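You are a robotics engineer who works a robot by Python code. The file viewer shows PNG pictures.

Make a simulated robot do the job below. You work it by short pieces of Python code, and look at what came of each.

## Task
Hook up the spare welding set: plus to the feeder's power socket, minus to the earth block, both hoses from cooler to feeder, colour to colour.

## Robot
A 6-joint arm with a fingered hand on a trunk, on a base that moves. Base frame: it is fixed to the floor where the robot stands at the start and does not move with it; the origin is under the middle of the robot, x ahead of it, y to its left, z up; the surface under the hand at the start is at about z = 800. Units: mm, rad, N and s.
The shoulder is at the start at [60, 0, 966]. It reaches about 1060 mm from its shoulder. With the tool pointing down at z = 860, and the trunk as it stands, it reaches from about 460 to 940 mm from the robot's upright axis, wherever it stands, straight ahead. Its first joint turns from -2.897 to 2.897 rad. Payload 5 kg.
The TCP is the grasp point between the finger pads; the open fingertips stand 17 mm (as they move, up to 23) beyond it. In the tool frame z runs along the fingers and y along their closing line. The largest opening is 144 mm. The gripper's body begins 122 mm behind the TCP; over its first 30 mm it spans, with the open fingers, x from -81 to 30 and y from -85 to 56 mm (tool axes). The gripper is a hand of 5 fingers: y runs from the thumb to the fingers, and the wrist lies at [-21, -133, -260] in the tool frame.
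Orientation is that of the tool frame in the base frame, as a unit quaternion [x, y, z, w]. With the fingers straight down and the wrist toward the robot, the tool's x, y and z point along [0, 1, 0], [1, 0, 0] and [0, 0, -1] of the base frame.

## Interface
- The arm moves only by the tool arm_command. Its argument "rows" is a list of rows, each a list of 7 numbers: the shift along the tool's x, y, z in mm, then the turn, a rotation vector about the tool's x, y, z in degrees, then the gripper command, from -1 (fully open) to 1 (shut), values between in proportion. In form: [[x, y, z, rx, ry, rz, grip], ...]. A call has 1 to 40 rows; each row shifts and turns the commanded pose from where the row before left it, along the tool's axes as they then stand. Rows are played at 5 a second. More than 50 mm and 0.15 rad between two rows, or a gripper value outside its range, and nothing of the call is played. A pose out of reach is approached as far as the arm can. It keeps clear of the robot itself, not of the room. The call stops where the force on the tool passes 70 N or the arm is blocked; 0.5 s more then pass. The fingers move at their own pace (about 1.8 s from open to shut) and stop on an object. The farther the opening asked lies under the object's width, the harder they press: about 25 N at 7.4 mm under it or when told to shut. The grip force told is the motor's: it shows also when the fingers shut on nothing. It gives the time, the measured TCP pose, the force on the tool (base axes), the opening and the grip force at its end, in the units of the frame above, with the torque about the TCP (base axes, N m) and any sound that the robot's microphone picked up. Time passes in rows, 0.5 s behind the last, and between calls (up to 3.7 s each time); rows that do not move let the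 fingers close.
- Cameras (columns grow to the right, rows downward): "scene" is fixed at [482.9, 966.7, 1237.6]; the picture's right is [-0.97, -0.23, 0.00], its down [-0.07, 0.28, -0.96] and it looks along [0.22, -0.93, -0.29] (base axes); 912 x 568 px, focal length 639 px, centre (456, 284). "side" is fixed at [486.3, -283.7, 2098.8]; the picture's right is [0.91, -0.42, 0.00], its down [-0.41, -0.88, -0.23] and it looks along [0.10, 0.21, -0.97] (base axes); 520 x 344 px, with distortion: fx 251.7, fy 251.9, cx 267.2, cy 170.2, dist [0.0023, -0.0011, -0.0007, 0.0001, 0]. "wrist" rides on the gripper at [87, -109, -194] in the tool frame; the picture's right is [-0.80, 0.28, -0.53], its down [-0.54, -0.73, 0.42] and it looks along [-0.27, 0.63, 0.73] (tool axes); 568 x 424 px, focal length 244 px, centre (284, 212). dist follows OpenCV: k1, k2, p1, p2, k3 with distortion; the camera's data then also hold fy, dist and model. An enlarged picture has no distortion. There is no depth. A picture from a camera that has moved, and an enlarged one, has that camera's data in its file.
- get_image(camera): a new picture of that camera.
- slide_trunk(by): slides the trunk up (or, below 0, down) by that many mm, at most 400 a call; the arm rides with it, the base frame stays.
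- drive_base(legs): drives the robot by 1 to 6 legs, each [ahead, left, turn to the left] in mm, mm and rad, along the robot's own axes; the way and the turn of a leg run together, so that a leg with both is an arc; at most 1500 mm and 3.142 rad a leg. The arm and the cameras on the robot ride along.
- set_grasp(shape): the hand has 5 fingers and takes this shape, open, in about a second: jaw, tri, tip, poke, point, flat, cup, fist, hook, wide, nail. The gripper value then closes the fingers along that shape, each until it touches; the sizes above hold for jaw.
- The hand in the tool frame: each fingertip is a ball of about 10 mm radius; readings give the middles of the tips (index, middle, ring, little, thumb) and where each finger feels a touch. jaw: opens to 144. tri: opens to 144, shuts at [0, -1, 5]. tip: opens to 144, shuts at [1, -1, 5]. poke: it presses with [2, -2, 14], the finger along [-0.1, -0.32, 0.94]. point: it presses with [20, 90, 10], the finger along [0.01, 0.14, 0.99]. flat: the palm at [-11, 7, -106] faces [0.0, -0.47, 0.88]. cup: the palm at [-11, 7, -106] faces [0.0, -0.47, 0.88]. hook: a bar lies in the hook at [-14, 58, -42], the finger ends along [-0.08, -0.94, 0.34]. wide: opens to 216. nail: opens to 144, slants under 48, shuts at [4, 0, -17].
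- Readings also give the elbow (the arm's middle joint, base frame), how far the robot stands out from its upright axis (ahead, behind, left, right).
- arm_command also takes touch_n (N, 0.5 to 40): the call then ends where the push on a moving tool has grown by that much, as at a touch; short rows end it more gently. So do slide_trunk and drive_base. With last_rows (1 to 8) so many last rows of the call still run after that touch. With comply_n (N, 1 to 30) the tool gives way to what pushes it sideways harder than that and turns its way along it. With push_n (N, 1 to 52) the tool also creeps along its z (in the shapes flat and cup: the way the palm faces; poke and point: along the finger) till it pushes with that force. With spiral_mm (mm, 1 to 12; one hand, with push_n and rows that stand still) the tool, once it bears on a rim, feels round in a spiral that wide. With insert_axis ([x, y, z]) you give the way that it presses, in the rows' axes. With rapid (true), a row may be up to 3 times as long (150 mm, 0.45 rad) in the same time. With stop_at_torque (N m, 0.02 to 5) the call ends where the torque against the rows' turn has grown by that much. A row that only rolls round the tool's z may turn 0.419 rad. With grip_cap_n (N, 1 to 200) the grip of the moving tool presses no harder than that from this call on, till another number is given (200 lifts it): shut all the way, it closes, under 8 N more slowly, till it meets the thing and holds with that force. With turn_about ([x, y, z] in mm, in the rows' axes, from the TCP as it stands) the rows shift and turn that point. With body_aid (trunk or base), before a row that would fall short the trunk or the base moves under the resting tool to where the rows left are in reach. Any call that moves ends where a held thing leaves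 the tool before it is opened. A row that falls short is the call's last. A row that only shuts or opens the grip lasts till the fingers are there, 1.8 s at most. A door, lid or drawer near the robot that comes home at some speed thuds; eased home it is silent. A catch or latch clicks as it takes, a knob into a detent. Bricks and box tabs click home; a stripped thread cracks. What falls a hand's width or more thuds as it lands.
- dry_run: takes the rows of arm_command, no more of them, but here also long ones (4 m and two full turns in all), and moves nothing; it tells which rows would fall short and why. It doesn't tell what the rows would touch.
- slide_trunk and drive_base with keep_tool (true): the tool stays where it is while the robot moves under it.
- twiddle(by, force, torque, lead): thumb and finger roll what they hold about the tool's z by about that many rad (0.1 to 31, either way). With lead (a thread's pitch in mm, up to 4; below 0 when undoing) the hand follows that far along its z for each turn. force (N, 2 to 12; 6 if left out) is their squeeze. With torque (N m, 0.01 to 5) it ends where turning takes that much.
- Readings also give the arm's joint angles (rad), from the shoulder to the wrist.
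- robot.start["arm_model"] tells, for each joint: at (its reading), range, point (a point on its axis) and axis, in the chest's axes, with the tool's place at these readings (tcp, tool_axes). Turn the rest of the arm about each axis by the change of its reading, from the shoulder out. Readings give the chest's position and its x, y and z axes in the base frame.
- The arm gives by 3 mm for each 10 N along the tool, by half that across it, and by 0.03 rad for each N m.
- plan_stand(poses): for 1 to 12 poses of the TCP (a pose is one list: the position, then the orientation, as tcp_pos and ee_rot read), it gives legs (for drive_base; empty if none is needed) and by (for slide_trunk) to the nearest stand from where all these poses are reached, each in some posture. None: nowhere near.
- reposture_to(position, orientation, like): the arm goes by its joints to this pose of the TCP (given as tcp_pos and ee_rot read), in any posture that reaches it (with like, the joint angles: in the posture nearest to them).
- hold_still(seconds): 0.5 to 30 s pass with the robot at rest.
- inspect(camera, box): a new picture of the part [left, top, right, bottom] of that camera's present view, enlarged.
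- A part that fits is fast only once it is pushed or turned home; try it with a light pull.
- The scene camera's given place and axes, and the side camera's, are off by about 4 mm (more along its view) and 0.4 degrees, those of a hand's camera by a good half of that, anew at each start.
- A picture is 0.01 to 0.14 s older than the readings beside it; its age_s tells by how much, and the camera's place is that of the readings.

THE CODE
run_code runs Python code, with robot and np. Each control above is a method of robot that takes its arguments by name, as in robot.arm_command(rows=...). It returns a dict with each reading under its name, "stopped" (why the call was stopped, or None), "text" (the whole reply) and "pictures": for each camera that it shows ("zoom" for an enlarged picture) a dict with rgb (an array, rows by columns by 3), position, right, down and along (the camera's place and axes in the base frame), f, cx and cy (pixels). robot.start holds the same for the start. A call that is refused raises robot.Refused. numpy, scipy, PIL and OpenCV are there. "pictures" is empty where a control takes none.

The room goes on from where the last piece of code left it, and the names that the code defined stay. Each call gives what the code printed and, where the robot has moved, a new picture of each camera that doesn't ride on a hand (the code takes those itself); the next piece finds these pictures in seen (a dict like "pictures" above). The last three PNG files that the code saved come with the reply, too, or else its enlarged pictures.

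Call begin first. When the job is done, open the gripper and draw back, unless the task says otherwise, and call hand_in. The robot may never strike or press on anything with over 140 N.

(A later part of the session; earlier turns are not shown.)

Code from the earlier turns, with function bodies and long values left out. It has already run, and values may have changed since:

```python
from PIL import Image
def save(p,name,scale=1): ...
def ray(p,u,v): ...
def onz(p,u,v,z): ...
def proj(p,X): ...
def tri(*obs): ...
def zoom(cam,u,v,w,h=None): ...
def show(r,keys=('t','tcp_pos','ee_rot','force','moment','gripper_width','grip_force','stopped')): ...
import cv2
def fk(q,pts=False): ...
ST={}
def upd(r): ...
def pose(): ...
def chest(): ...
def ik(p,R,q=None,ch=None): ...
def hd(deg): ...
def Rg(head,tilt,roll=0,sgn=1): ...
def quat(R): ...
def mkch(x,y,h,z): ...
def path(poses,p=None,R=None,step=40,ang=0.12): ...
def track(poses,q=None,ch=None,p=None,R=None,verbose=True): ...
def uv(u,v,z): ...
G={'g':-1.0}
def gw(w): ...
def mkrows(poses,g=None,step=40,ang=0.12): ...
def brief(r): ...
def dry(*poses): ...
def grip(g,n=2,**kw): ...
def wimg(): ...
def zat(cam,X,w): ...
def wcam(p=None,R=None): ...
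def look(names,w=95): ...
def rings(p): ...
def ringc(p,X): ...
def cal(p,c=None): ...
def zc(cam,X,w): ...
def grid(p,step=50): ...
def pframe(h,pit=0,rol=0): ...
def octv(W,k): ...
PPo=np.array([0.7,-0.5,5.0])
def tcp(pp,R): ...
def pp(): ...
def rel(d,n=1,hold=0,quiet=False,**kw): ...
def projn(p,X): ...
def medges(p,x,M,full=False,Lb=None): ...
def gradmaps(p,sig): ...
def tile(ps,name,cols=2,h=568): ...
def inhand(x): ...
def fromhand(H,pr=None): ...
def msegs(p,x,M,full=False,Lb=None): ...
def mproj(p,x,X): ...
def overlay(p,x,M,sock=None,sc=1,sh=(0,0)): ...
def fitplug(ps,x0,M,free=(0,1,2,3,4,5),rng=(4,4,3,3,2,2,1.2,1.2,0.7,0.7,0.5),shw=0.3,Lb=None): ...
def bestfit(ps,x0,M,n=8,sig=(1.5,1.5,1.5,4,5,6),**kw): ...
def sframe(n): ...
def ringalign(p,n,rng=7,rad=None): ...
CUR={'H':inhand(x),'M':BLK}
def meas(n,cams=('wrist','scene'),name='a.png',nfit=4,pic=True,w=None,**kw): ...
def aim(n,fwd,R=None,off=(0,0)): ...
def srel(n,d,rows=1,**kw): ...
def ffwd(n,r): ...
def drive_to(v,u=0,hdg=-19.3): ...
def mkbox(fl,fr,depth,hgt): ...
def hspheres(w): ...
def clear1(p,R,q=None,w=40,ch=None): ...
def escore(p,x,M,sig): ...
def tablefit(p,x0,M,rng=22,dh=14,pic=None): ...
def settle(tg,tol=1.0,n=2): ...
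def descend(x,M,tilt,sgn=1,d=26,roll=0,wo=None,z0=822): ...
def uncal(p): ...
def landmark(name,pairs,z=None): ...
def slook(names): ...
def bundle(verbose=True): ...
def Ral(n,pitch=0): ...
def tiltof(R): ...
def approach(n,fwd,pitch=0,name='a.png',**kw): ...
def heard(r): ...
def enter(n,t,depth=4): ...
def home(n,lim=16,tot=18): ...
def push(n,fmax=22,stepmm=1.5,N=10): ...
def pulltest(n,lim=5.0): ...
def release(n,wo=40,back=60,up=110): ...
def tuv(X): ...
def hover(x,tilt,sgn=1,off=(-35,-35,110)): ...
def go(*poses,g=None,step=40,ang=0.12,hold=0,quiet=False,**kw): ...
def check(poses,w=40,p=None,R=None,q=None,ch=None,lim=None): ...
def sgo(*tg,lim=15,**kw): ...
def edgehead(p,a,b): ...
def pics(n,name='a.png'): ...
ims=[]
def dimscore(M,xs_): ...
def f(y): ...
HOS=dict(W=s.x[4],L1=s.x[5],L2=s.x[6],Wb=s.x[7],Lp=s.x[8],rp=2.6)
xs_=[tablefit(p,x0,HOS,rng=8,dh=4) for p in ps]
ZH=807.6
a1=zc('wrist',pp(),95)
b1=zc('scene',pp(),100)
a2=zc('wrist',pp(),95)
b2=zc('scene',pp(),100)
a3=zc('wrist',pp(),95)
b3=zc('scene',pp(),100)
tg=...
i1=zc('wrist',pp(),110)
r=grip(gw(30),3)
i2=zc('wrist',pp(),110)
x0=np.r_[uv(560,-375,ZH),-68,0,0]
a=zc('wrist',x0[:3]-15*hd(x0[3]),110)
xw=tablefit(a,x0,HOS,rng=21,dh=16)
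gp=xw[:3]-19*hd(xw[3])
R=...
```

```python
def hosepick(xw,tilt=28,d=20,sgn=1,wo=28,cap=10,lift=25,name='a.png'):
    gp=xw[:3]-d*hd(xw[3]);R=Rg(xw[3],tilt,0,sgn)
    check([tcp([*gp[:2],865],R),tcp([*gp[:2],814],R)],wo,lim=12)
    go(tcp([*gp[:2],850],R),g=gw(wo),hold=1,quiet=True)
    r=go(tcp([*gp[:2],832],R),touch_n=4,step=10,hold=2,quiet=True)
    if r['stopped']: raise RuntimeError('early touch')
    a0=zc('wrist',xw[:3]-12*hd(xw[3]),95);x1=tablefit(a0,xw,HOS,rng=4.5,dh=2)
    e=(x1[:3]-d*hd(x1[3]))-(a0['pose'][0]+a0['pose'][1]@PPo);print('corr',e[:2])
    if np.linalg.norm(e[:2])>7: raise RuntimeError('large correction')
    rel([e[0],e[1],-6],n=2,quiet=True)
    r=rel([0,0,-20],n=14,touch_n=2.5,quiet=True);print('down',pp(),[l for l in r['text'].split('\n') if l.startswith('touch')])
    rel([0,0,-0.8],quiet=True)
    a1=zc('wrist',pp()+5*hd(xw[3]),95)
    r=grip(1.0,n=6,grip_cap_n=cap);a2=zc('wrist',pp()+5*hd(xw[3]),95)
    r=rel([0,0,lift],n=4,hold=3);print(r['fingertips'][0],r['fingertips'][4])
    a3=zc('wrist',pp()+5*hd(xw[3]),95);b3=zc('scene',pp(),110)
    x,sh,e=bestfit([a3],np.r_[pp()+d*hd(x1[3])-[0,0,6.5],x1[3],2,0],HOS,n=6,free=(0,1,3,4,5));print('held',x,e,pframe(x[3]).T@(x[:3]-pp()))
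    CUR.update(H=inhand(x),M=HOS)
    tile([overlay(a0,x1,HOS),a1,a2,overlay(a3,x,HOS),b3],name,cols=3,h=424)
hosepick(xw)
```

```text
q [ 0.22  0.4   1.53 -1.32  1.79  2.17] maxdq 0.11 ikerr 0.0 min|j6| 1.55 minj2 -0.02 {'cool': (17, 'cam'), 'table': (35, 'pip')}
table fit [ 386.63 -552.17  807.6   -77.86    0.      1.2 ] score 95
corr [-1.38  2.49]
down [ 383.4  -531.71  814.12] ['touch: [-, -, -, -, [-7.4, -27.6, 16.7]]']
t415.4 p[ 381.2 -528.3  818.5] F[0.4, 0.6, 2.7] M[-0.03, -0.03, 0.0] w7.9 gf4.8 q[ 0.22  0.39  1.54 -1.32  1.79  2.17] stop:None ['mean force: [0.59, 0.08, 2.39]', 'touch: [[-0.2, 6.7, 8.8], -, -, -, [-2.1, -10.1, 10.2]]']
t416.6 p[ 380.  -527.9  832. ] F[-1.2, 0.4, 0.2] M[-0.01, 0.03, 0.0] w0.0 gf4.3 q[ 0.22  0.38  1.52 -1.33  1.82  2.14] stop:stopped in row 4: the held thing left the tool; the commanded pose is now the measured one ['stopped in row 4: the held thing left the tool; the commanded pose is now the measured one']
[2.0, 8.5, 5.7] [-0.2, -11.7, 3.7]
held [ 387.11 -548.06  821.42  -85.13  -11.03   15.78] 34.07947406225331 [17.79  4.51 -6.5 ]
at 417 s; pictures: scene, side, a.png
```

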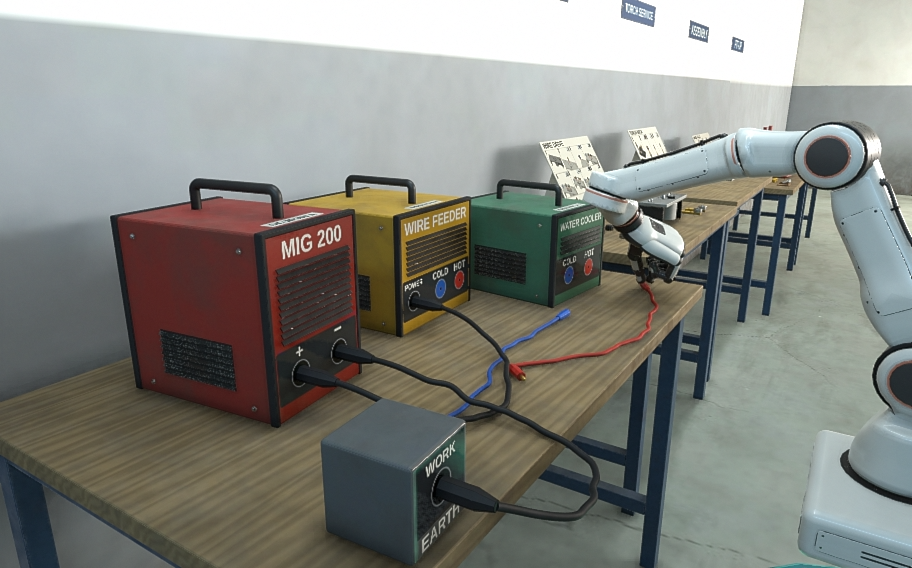

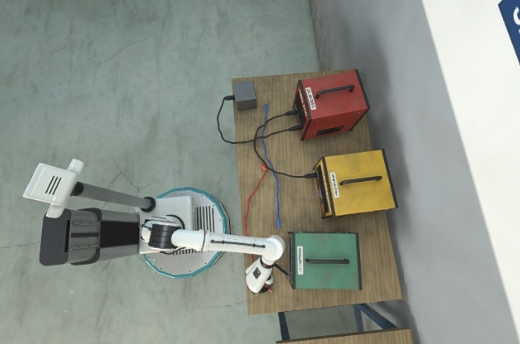

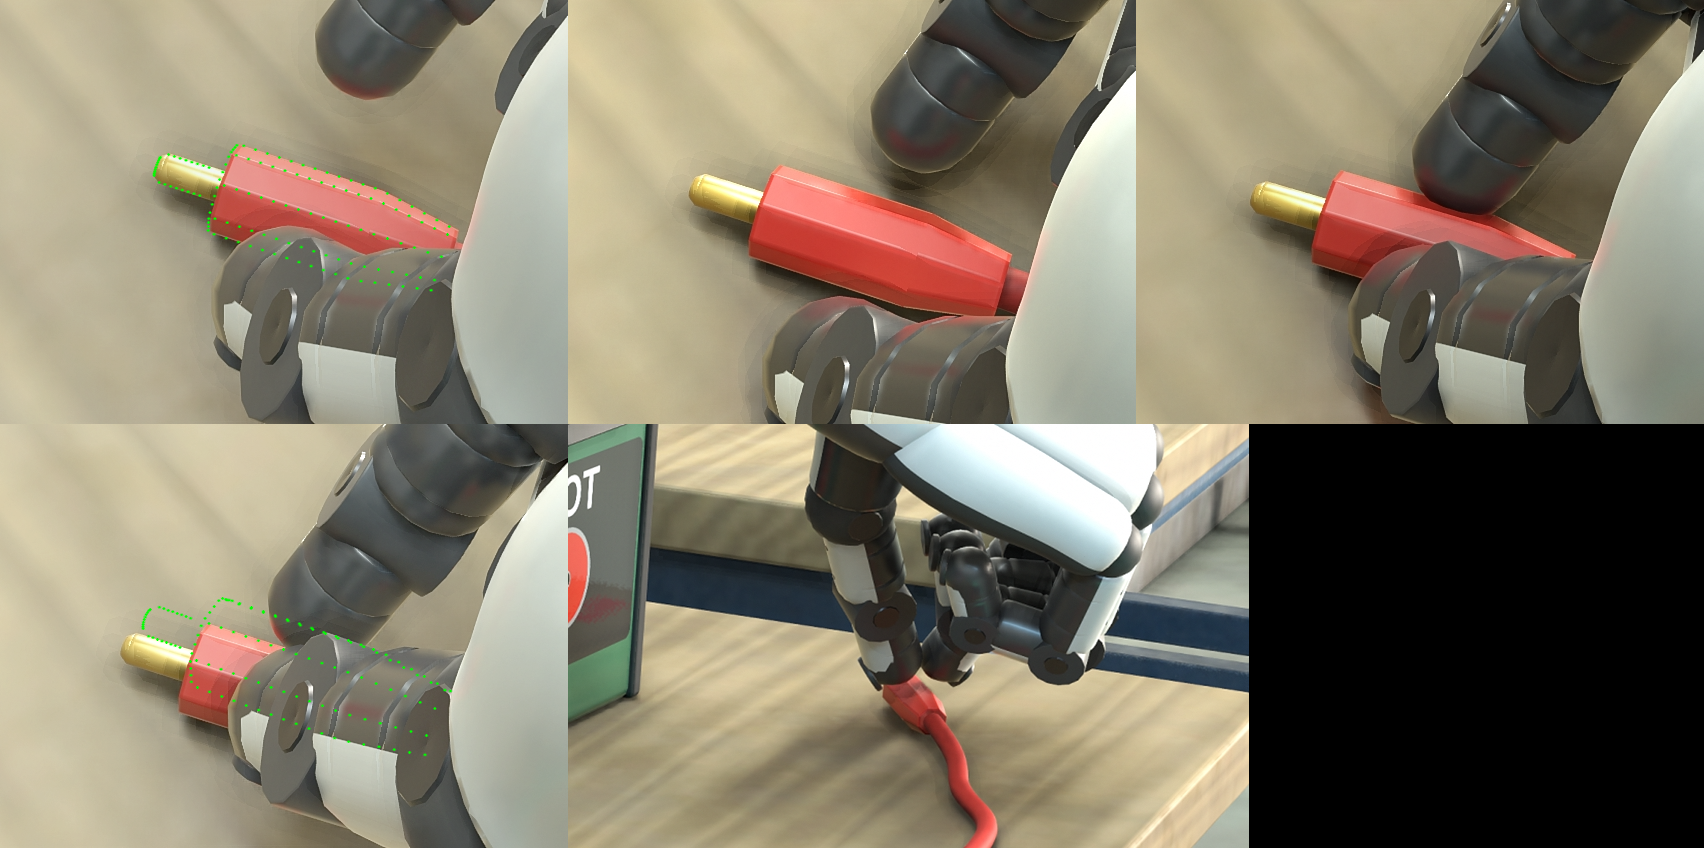

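```python
grip(gw(28),2)
sgo((uv(490,-370,960),Rg(-78,20)),(uv(480,-330,980),Rg(-80,0)),hold=1,quiet=True,lim=12)
ims=[]
for w in (14,):
    r=grip(gw(w),3);print(r['fingertips']);ims.append(zc('scene',pose()[0],60))
r=upd(robot.set_grasp(shape='nail'));G['g']=-1
for w in (40,28,14):
    r=grip(gw(w),4);print(r['fingertips']);ims.append(zc('scene',pose()[0],60))
tile(ims,'a.png')
```

```text
t417.7 p[ 380.1 -527.9  832.2] F[0.6, 0.1, 0.4] M[-0.03, 0.03, -0.01] w26.7 gf0.1 q[ 0.22  0.38  1.52 -1.33  1.82  2.14] stop:None ['mean force: [0.03, -0.01, -0.11]']
q [ 0.32  0.42  1.02 -1.84  2.86  0.84] maxdq 0.31 ikerr 14.7 min|j6| 1.88 minj2 0.29 {'cool': (57, 'cam')}
Traceback (most recent call last):
  File "code75", line 2, in <module>
    sgo((uv(490,-370,960),Rg(-78,20)),(uv(480,-330,980),Rg(-80,0)),hold=1,quiet=True,lim=12)
    ~~~^^^^^^^^^^^^^^^^^^^^^^^^^^^^^^^^^^^^^^^^^^^^^^^^^^^^^^^^^^^^^^^^^^^^^^^^^^^^^^^^^^^^^
  File "code48", line 10, in sgo
    check(tg,max(ST['gripper_width'],22),lim=lim);return go(*tg,**kw)
    ~~~~~^^^^^^^^^^^^^^^^^^^^^^^^^^^^^^^^^^^^^^^^
  File "code48", line 7, in check
    if lim is not None and (me>1 or min(v[0] for v in best.values())<lim): raise RuntimeError('not clear')
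                                                                           ^^^^^^^^^^^^^^^^^^^^^^^^^^^^^^^
RuntimeError: not clear
at 418 s; pictures: scene, side
```

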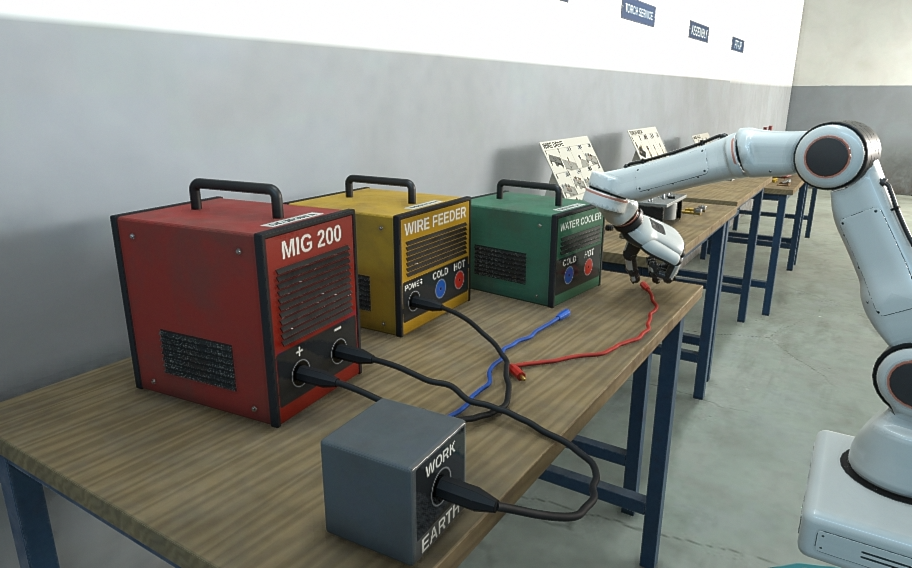

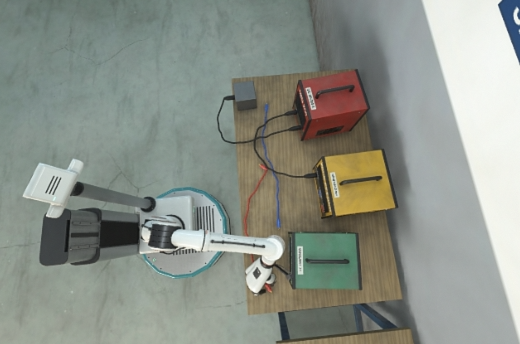

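```python
sgo((uv(500,-370,930),Rg(-70,28)),(uv(490,-300,970),Rg(-4,0)),hold=2,quiet=True,lim=12)
prof=zc('scene',pose()[0]+[0,0,110],200);prof_pose=pose()
sgo((uv(520,-250,990),Rg(86,0)),hold=1,quiet=True,lim=12)
ims=[]
for w in (14,):
    r=grip(gw(w),3);print(r['fingertips']);ims.append(zc('scene',pose()[0],60))
r=upd(robot.set_grasp(shape='nail'));G['g']=-1
for w in (40,28,14):
    r=grip(gw(w),4);print(r['fingertips']);ims.append(zc('scene',pose()[0]+[0,0,10],60))
tile(ims,'a.png')
im=cv2.resize(prof['rgb'],None,fx=1.6,fy=1.6);p,R=prof_pose
for xx in (0,20,30):
    for zz in range(0,-200,-20):
        q=proj(prof,p+R@np.array([xx,-20,zz]))*1.6;cv2.circle(im,(int(q[0]),int(q[1])),2,(255,0,255),-1)
Image.fromarray(im).save('b.png')
```

```text
q [ 0.28 -0.05  1.62 -1.01  1.49  0.7 ] maxdq 0.16 ikerr 0.0 min|j6| 1.49 minj2 -0.05 {'cool': (58, 'cam')}
q [ 0.58  0.01  1.51  0.09  1.42 -1.33] maxdq 0.22 ikerr 0.0 min|j6| 1.11 minj2 -0.14 {}
t426.3 p[ 405.9 -409.6  990. ] F[0.0, -0.7, 0.6] M[0.0, 0.01, -0.02] w12.8 gf0.1 q[ 0.58  0.01  1.51  0.09  1.43 -1.34] stop:None ['mean force: [-0.15, 0.05, -0.07]']
[[0.6, 15.8, 6.1], [-11.6, -4.1, -67.3], [-34.7, -10.7, -78.9], [-52.6, -11.1, -88.5], [0.1, -18.7, 4.6]]
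t430.0 p[ 405.9 -409.6  990. ] F[-0.3, 1.0, -0.2] M[0.03, 0.01, 0.04] w40.7 gf0.2 q[ 0.58  0.01  1.51  0.09  1.43 -1.34] stop:None ['mean force: [-0.13, -0.01, 0.12]']
[[3.0, 30.4, -14.8], [-11.6, -4.1, -67.3], [-35.1, -10.2, -79.3], [-51.8, -11.8, -87.9], [2.4, -31.1, -18.3]]
t431.7 p[ 405.9 -409.6  990. ] F[-1.1, 0.5, 0.1] M[-0.03, 0.0, 0.01] w27.7 gf0.0 q[ 0.58  0.01  1.51  0.09  1.43 -1.34] stop:None ['mean force: [0.26, 0.13, 0.21]']
[[2.7, 25.4, -14.9], [-13.5, -6.1, -67.1], [-35.1, -10.2, -79.3], [-52.6, -11.5, -86.9], [3.2, -25.4, -17.9]]
t433.3 p[ 405.9 -409.6  990. ] F[-0.5, 1.0, -0.2] M[0.0, -0.03, 0.0] w13.0 gf0.1 q[ 0.58  0.01  1.51  0.09  1.43 -1.34] stop:None ['mean force: [0.11, 0.07, 0.09]']
[[3.4, 16.6, -15.4], [-11.8, -5.3, -66.8], [-34.8, -10.2, -78.0], [-51.0, -11.0, -88.8], [2.9, -17.4, -17.9]]
at 433 s; pictures: scene, side, a.png, b.png
```

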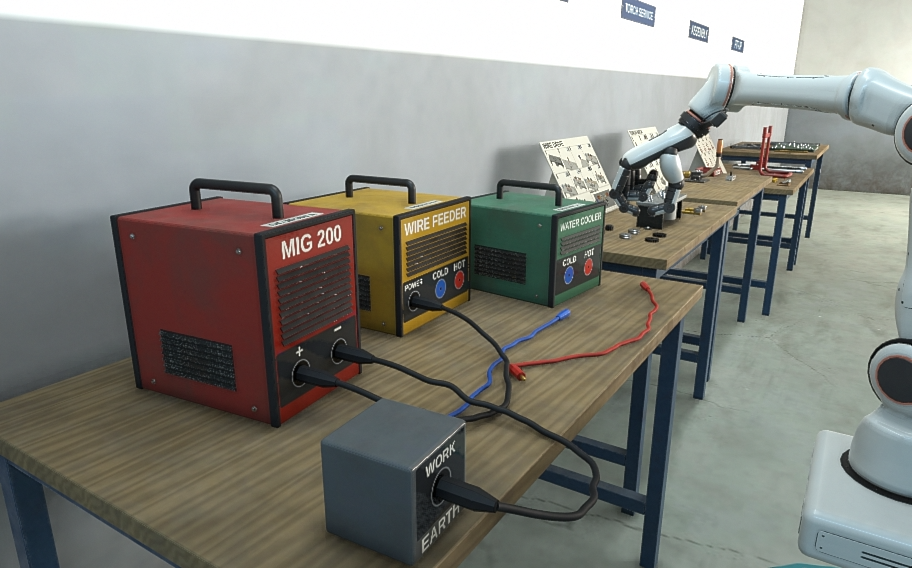

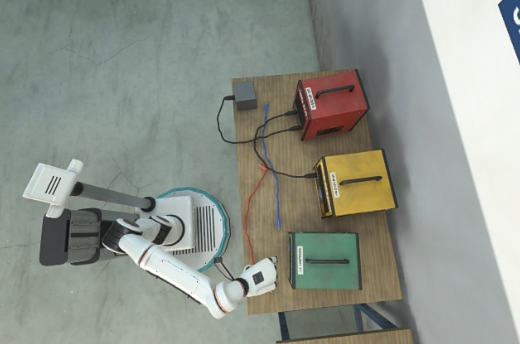

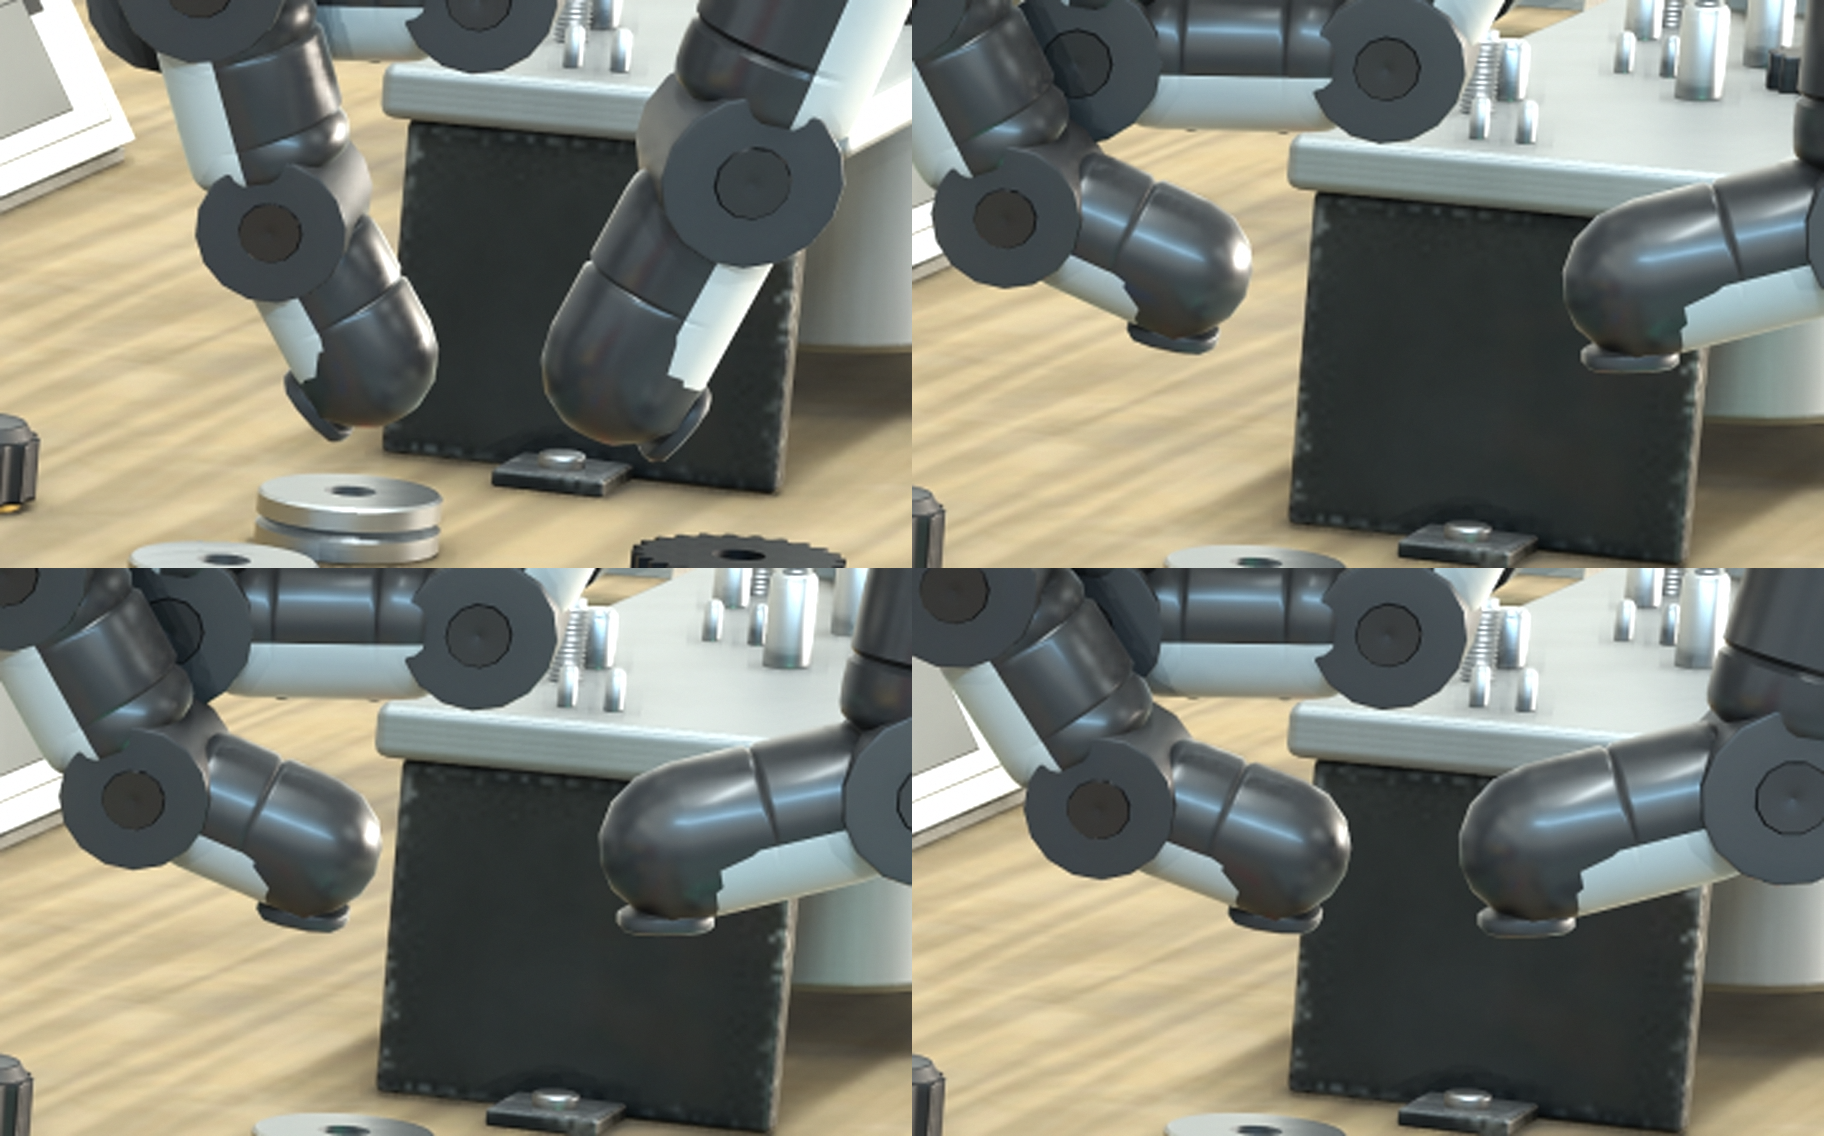

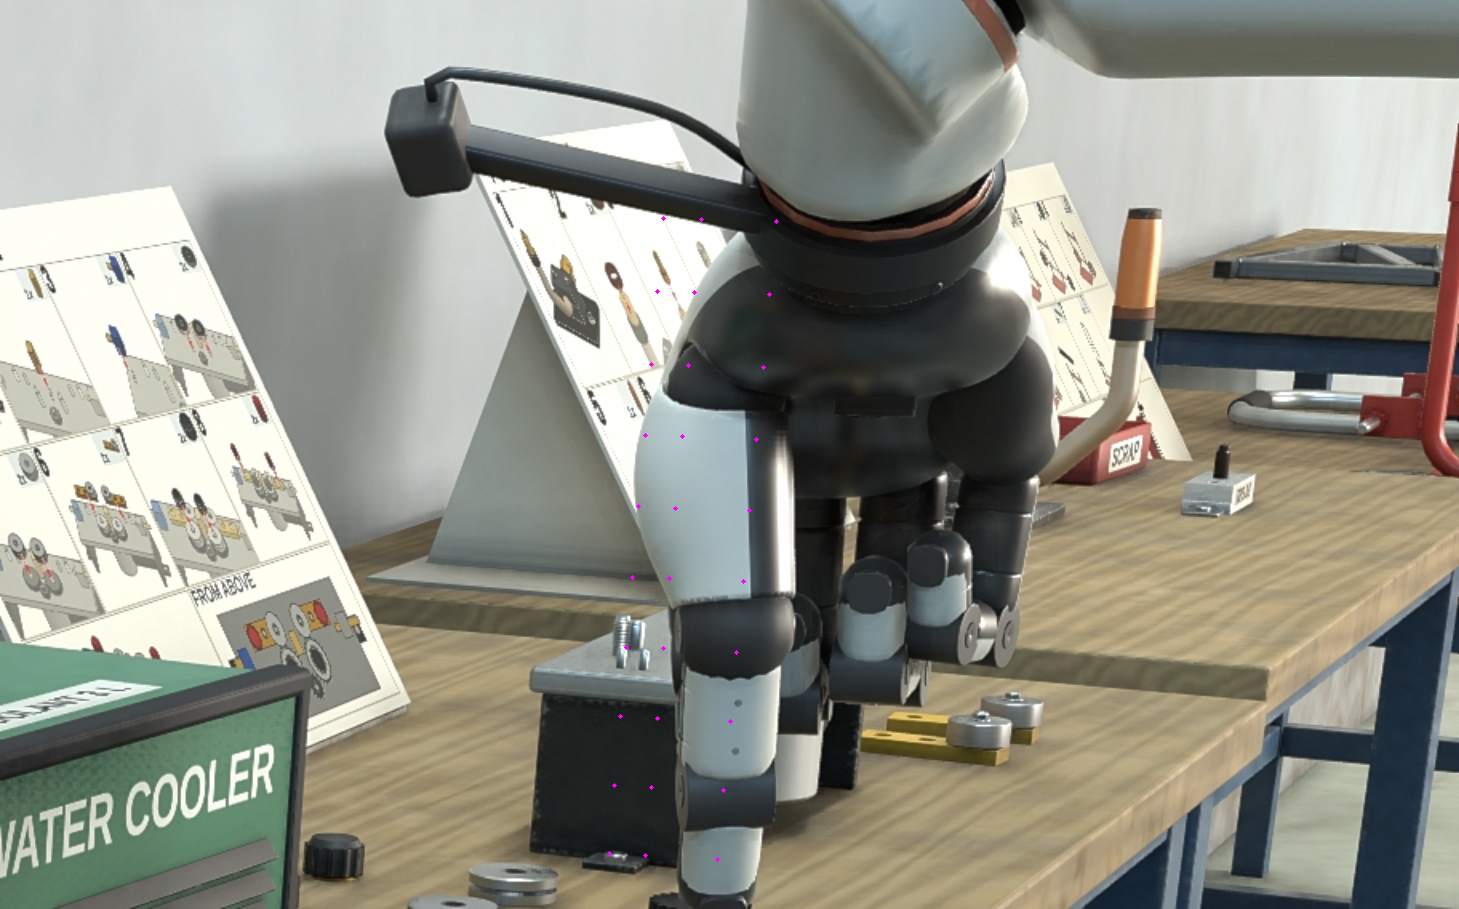

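```python
r=upd(robot.set_grasp(shape='tip'));G['g']=-1;grip(gw(28),3)
sgo((uv(500,-300,970),Rg(0,10)),(uv(500,-300,930),Rg(-50,25)),hold=3,quiet=True)
a=zc('wrist',xw[:3]-15*hd(xw[3]),110);xw=tablefit(a,xw,HOS,rng=9,dh=8);print(tuv(xw[:3]))
def hosepick(xw,tilt=10,d=19,sgn=1,wo=26,cap=9,lift=20,pre=2.0,name='a.png',lim=12):
    gp=xw[:3]-d*hd(xw[3]);R=Rg(xw[3],tilt,0,sgn)
    check([tcp([*gp[:2],865],R),tcp([*gp[:2],814],R)],wo,lim=lim)
    go(tcp([*gp[:2],865],R),g=gw(wo),hold=1,quiet=True)
    r=go(tcp([*gp[:2],829],R),touch_n=4,step=10,hold=2,quiet=True)
    if r['stopped']: raise RuntimeError('early touch')
    a0=zc('wrist',xw[:3]-12*hd(xw[3]),95);x1=tablefit(a0,xw,HOS,rng=4.5,dh=2)
    e=(x1[:3]-d*hd(x1[3]))-(a0['pose'][0]+a0['pose'][1]@PPo);print('corr',e[:2])
    if np.linalg.norm(e[:2])>7: raise RuntimeError('large correction')
    rel([e[0],e[1],-4],n=2,quiet=True)
    r=rel([0,0,-20],n=14,touch_n=2.5,quiet=True);print('down',pp(),[l for l in r['text'].split('\n') if l.startswith('touch')])
    if pre: r=rel([0,0,-pre],hold=2,quiet=True);print('pre',pp(),r['force'],[l for l in r['text'].split('\n') if l.startswith('touch')],r['fingertips'][0],r['fingertips'][4])
    a1=zc('wrist',pp()+5*hd(xw[3]),95)
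    r=grip(1.0,n=7,grip_cap_n=cap);a2=zc('wrist',pp()+5*hd(xw[3]),95)
    r=rel([0,0,lift],n=5,hold=3);print(r['fingertips'][0],r['fingertips'][4])
    a3=zc('wrist',pp()+5*hd(xw[3]),95);b3=zc('scene',pp(),110)
    x,sh,e=bestfit([a3],np.r_[pp()+d*hd(x1[3])-[0,0,6],x1[3],2,0],HOS,n=6,free=(0,1,3,4,5));print('held',x,e,pframe(x[3]).T@(x[:3]-pp()))
    CUR.update(H=inhand(x),M=HOS)
    tile([overlay(a0,x1,HOS),a1,a2,overlay(a3,x,HOS),b3],name,cols=3,h=424)
gp=xw[:3]-19*hd(xw[3])
for tl in (0,6,12):
    R=Rg(xw[3],tl);check([tcp([*gp[:2],865],R),tcp([*gp[:2],814],R)],28)
```

```text
t437.6 p[ 405.9 -409.6  990. ] F[-0.8, 0.2, -1.0] M[0.0, 0.0, 0.01] w29.1 gf0.0 q[ 0.58  0.01  1.51  0.09  1.43 -1.34] stop:None ['mean force: [-0.15, 0.03, 0.09]']
q [ 0.14 -0.02  1.77 -1.27  1.64  1.79] maxdq 0.21 ikerr 0.0 min|j6| 1.03 minj2 -0.18 {}
table fit [ 387.25 -552.15  807.6   -77.3     0.      1.8 ] score 114
[ 547.98 -393.13  807.6 ]
q [ 0.36  0.67  1.03 -1.38  2.33  1.33] maxdq 0.29 ikerr 0.0 min|j6| 1.76 minj2 0.10 {'cool': (12, 'wrist'), 'table': (57, 'dip')}
q [ 0.33  0.59  1.16 -1.31  2.17  1.54] maxdq 0.24 ikerr 0.0 min|j6| 1.77 minj2 0.12 {'cool': (11, 'cam'), 'table': (55, 'dip')}
q [ 0.3   0.52  1.28 -1.28  2.03  1.72] maxdq 0.18 ikerr 0.0 min|j6| 1.75 minj2 0.10 {'cool': (10, 'cam'), 'table': (53, 'dip')}
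at 443 s; pictures: scene, side, 551_zoom.png
```

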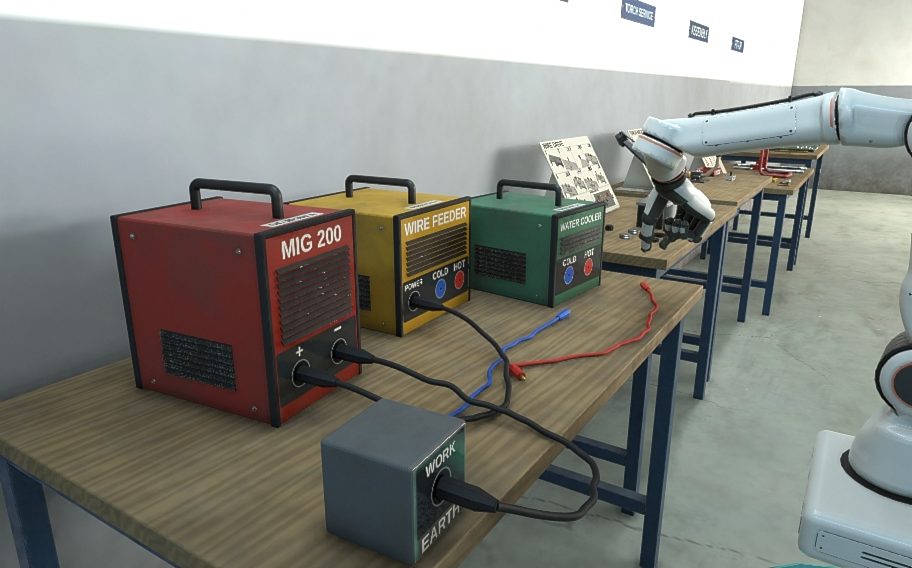

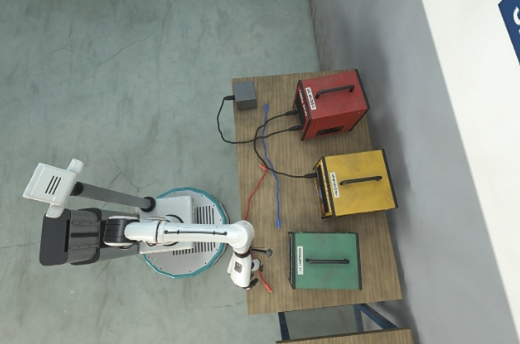

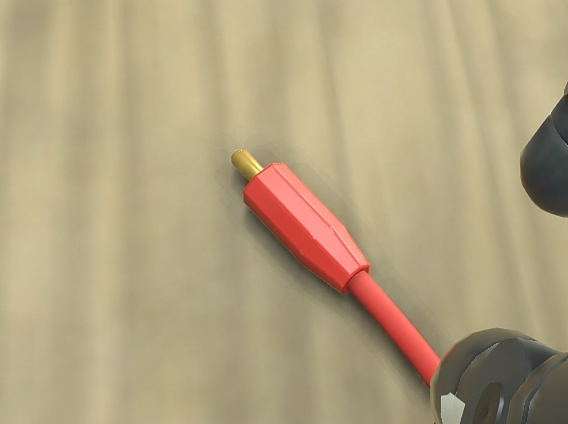

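```python
hosepick(xw,tilt=12,lim=8)
```

```text
q [ 0.3   0.52  1.28 -1.28  2.03  1.72] maxdq 0.18 ikerr 0.0 min|j6| 1.75 minj2 0.10 {'cool': (10, 'cam'), 'table': (53, 'dip')}
table fit [ 386.87 -553.44  807.6   -77.22    0.      1.4 ] score 102
corr [-1.83 -1.47]
down [ 382.61 -535.34  813.75] ['touch: [-, -, -, -, [-8.1, -26.9, 17.2]]']
pre [ 381.4  -535.24  813.05] [-0.9, 0.2, 2.6] ['touch: [[-7.2, 22.5, 15.6], -, -, -, -]'] [1.2, 23.1, 5.3] [0.0, -24.5, 4.4]
t452.9 p[ 381.  -533.5  818. ] F[1.4, 0.5, 2.5] M[0.01, -0.02, 0.0] w9.1 gf9.0 q[ 0.31  0.52  1.29 -1.26  2.02  1.72] stop:None ['mean force: [0.98, 0.25, 3.58]', 'touch: [[0.6, 5.0, 7.3], -, -, -, [-2.2, -11.2, 9.5]]']
t454.6 p[ 380.8 -532.2  836.4] F[-0.6, -0.1, 0.3] M[0.01, -0.03, -0.02] w8.0 gf3.2 q[ 0.31  0.51  1.25 -1.3   2.07  1.67] stop:None ['mean force: [-0.24, -0.07, -0.15]', 'touch: [[0.8, 5.8, 7.8], -, -, -, [-0.5, -7.1, 8.2]]']
[1.4, 14.0, 6.0] [-0.4, -17.1, 4.0]
held [ 387.02 -552.48  825.65  -80.07   -3.97    3.45] 87.90542987897628 [19.37  2.01 -6.  ]
at 455 s; pictures: scene, side, a.png
```

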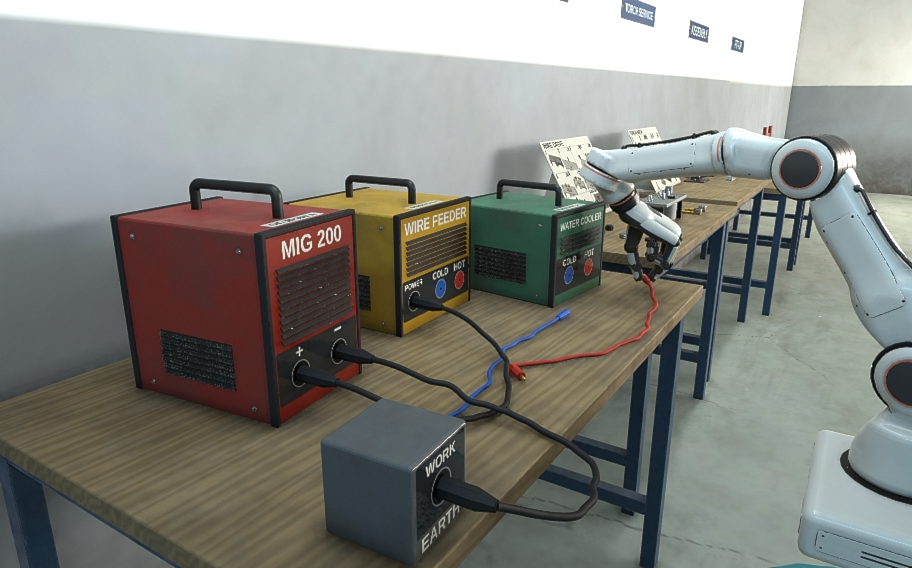

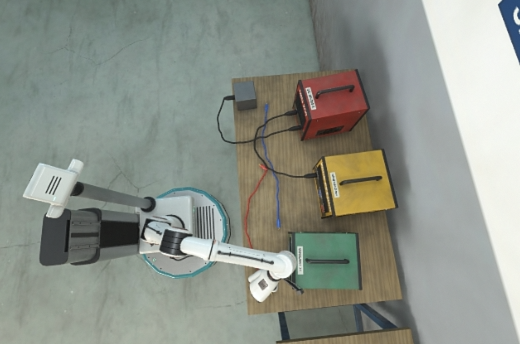

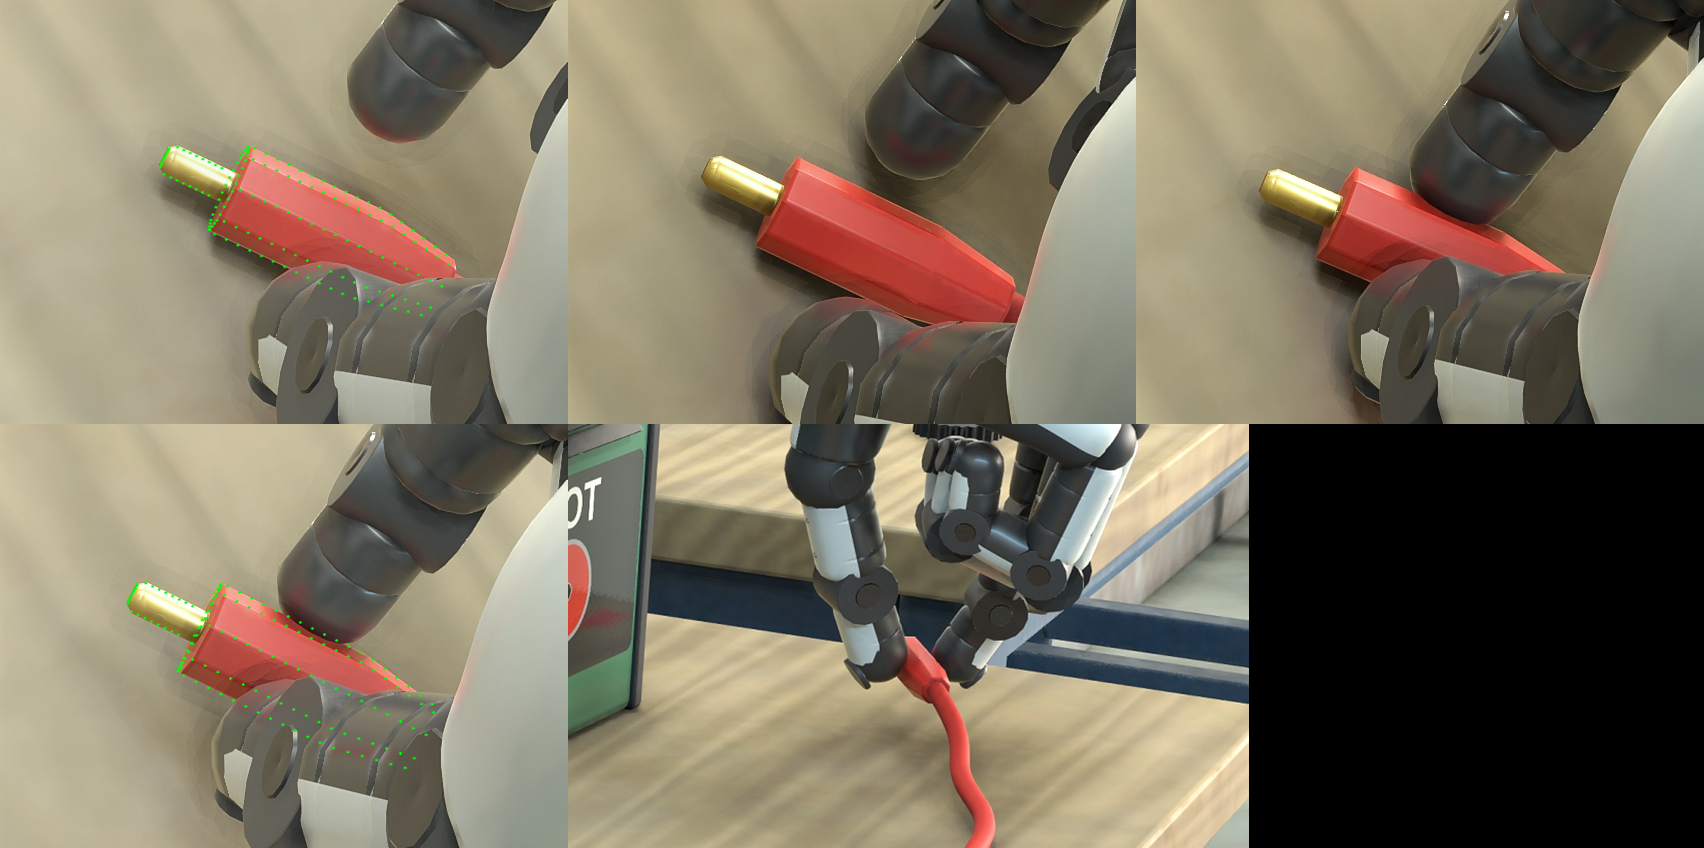

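```python
for i in range(3):
    r=upd(robot.hold_still(seconds=1));print(r['gripper_width'],r['grip_force'],r['fingertips'][0],r['fingertips'][4],[l for l in r['text'].split('\n') if l.startswith('touch')])
def heldfit(name='a.png',n=6,two=True,**kw):
    x0=fromhand(CUR['H']);ps=[zc('wrist',x0[:3]-8*hd(x0[3]),95)]+([zc('scene',x0[:3]-8*hd(x0[3]),100)] if two else [])
    x,sh,e=bestfit(ps,x0,CUR['M'],n=n,shw=0.3,**kw);CUR['H']=inhand(x)
    print('held',x,'score %.0f'%e,'face-pinch',pframe(x[3],x[4]).T@(x[:3]-pp()),'tilt %.1f'%tiltof(pose()[1]),sh[1:].ravel())
    if name: tile([overlay(p,x,CUR['M'],None,640/p['rgb'].shape[0],s_) for p,s_ in zip(ps,sh)],name,h=640)
    return x
x=heldfit()
```

```text
8.0 3.8 [1.4, 14.0, 6.0] [-0.4, -17.1, 4.0] ['touch: [[0.6, 6.7, 8.2], -, -, -, [0.3, -8.1, 8.4]]']
8.0 3.8 [1.4, 14.0, 6.0] [-0.4, -17.1, 4.0] ['touch: [[0.8, 5.6, 7.4], -, -, -, [-0.1, -7.8, 7.5]]']
8.0 4.8 [1.4, 14.0, 6.0] [-0.4, -17.1, 4.0] ['touch: [[0.5, 6.0, 7.8], -, -, -, [0.4, -8.1, 8.2]]']
held [ 386.97 -552.25  825.67  -74.95    7.98    4.04] score 129 face-pinch [18.24  0.3  -8.5 ] tilt 11.7 [-0.87  0.44]
at 458 s; pictures: scene, side, a.png
```

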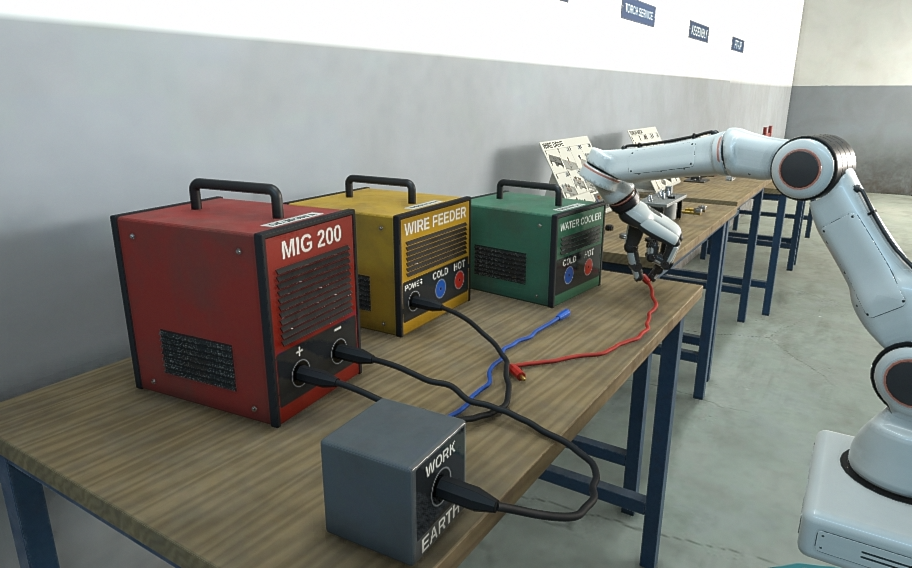

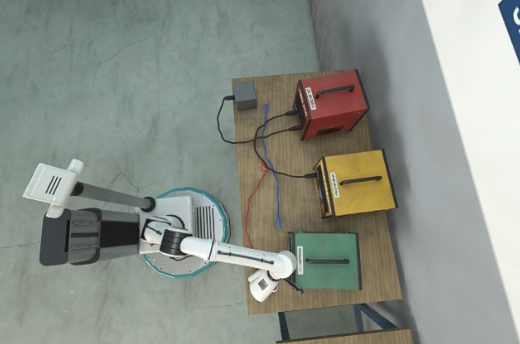

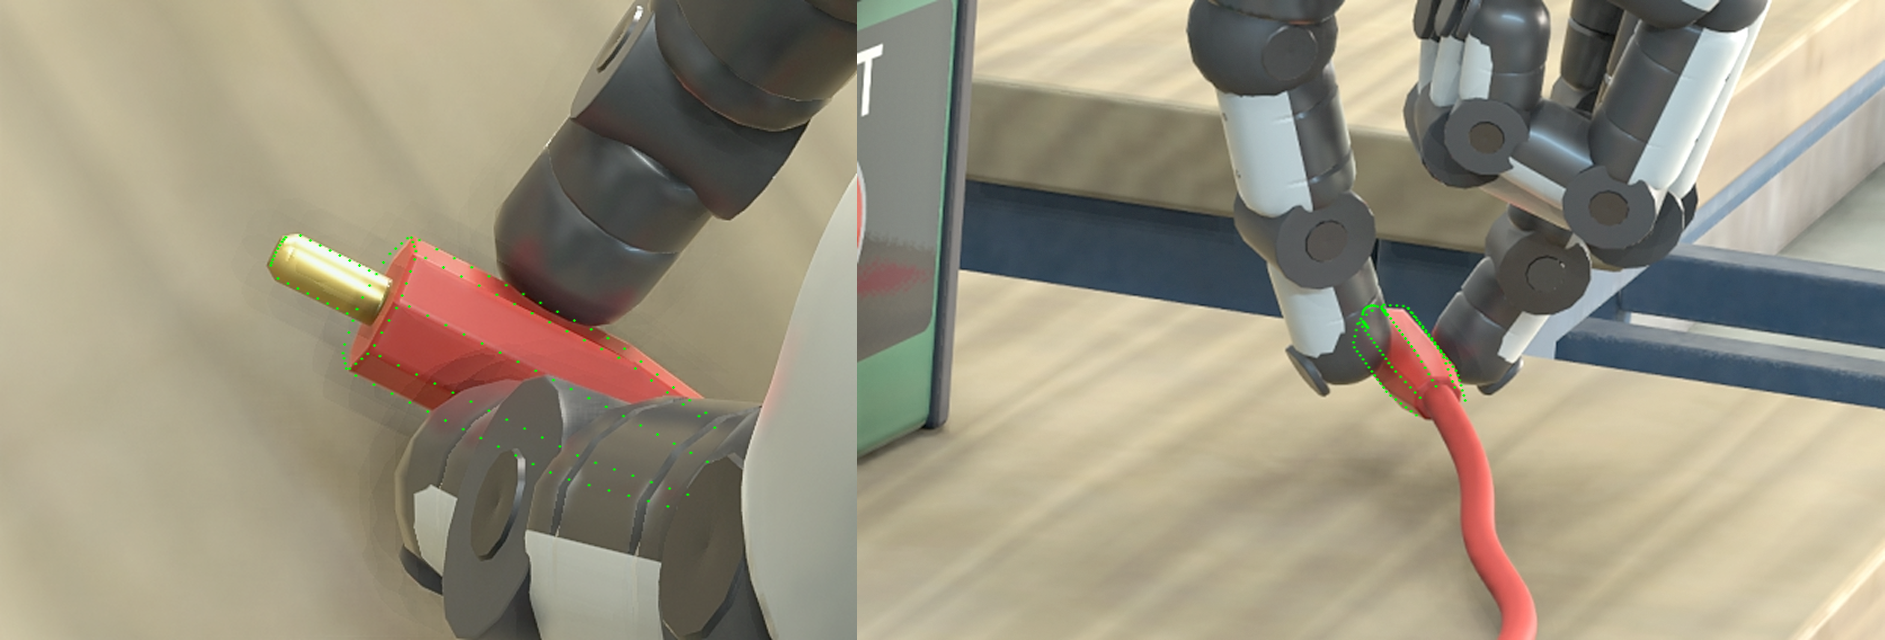

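```python
def putdown(wo=26,up=45):
    r=rel([0,0,-(pp()[2]-808)],n=max(4,int((pp()[2]-808)/1.6)),touch_n=2.5,quiet=True);print('put',pp(),ST['gripper_width'])
    x=fromhand(CUR['H']);grip(gw(wo),3);rel([0,0,up],n=4,quiet=True);return np.r_[x[:2],ZH,x[3],0,0]
sgo(tcp(uv(520,-400,828),Rg(-74,8)),step=8,lim=8,quiet=True)
x0=putdown()
a=zc('wrist',x0[:3]-15*hd(x0[3]),110)
sgo(hover(x0,10,1,(-50,-15,75)),hold=2,quiet=True,lim=8)
a=zc('wrist',x0[:3]-15*hd(x0[3]),110);xw=tablefit(a,x0,HOS,rng=12,dh=14);print(tuv(xw[:3]))
hosepick(xw,tilt=0,cap=6,pre=1.0,lim=8,name='b.png')
x=heldfit()
```

```text
q [ 0.36  0.5   1.26 -1.28  2.04  1.57] maxdq 0.10 ikerr 0.0 min|j6| 2.04 minj2 0.50 {'cool': (31, 'cam')}
put [ 359.46 -550.54  812.96] 10.2
t464.2 p[ 358.7 -549.3  817.5] F[0.1, 0.0, 0.5] M[-0.01, -0.01, 0.02] w28.4 gf0.0 q[ 0.36  0.5   1.3  -1.26  1.99  1.62] stop:None ['mean force: [-0.05, -0.04, 0.56]']
q [ 0.34  0.35  1.36 -1.32  2.06  1.52] maxdq 0.08 ikerr 0.0 min|j6| 2.06 minj2 0.35 {}
table fit [ 359.32 -572.04  807.6   -85.85    0.      2.19] score 106
[ 528.2  -421.13  807.6 ]
q [ 0.42  0.71  0.96 -1.43  2.45  1.31] maxdq 0.41 ikerr 0.0 min|j6| 2.32 minj2 0.52 {'cool': (14, 'wrist'), 'table': (57, 'dip')}
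table fit [ 359.35 -571.96  807.6   -86.02    0.      1.27] score 95
corr [-1.31  0.86]
down [ 358.24 -552.86  812.8 ] ['touch: [[5.0, 24.8, 18.0], -, -, -, -]']
pre [ 358.04 -553.77  812.6 ] [1.0, -0.4, 1.5] ['touch: [[4.1, 25.5, 17.9], -, -, -, [5.0, -28.5, 18.4]]'] [-0.4, 21.6, 6.5] [-0.9, -23.5, 4.2]
t475.6 p[ 357.5 -553.2  818. ] F[1.1, 0.3, 3.0] M[-0.03, 0.03, 0.01] w7.5 gf6.4 q[ 0.42  0.7   0.97 -1.44  2.45  1.32] stop:None ['mean force: [-0.58, -0.22, 3.44]', 'touch: [[2.5, 9.2, 9.3], -, -, -, [-0.4, -9.3, 7.7]]']
t477.5 p[ 357.8 -552.1  837.2] F[-0.5, 0.3, 0.1] M[-0.01, 0.04, -0.01] w7.2 gf6.0 q[ 0.42  0.71  0.92 -1.51  2.54  1.23] stop:None ['mean force: [-0.09, -0.08, -0.28]', 'touch: [[1.5, 5.7, 7.0], -, -, -, [1.2, -7.5, 8.8]]']
[1.3, 13.8, 5.8] [-0.2, -16.8, 3.7]
held [ 360.01 -572.35  826.2   -85.68   -0.31   10.12] 79.0728819658305 [19.64  0.18 -6.  ]
held [ 360.21 -572.3   826.04  -87.56    4.13   -2.27] score 109 face-pinch [19.1   1.02 -7.56] tilt 0.2 [-0.13  0.04]
at 477 s; pictures: scene, side, b.png, a.png
```

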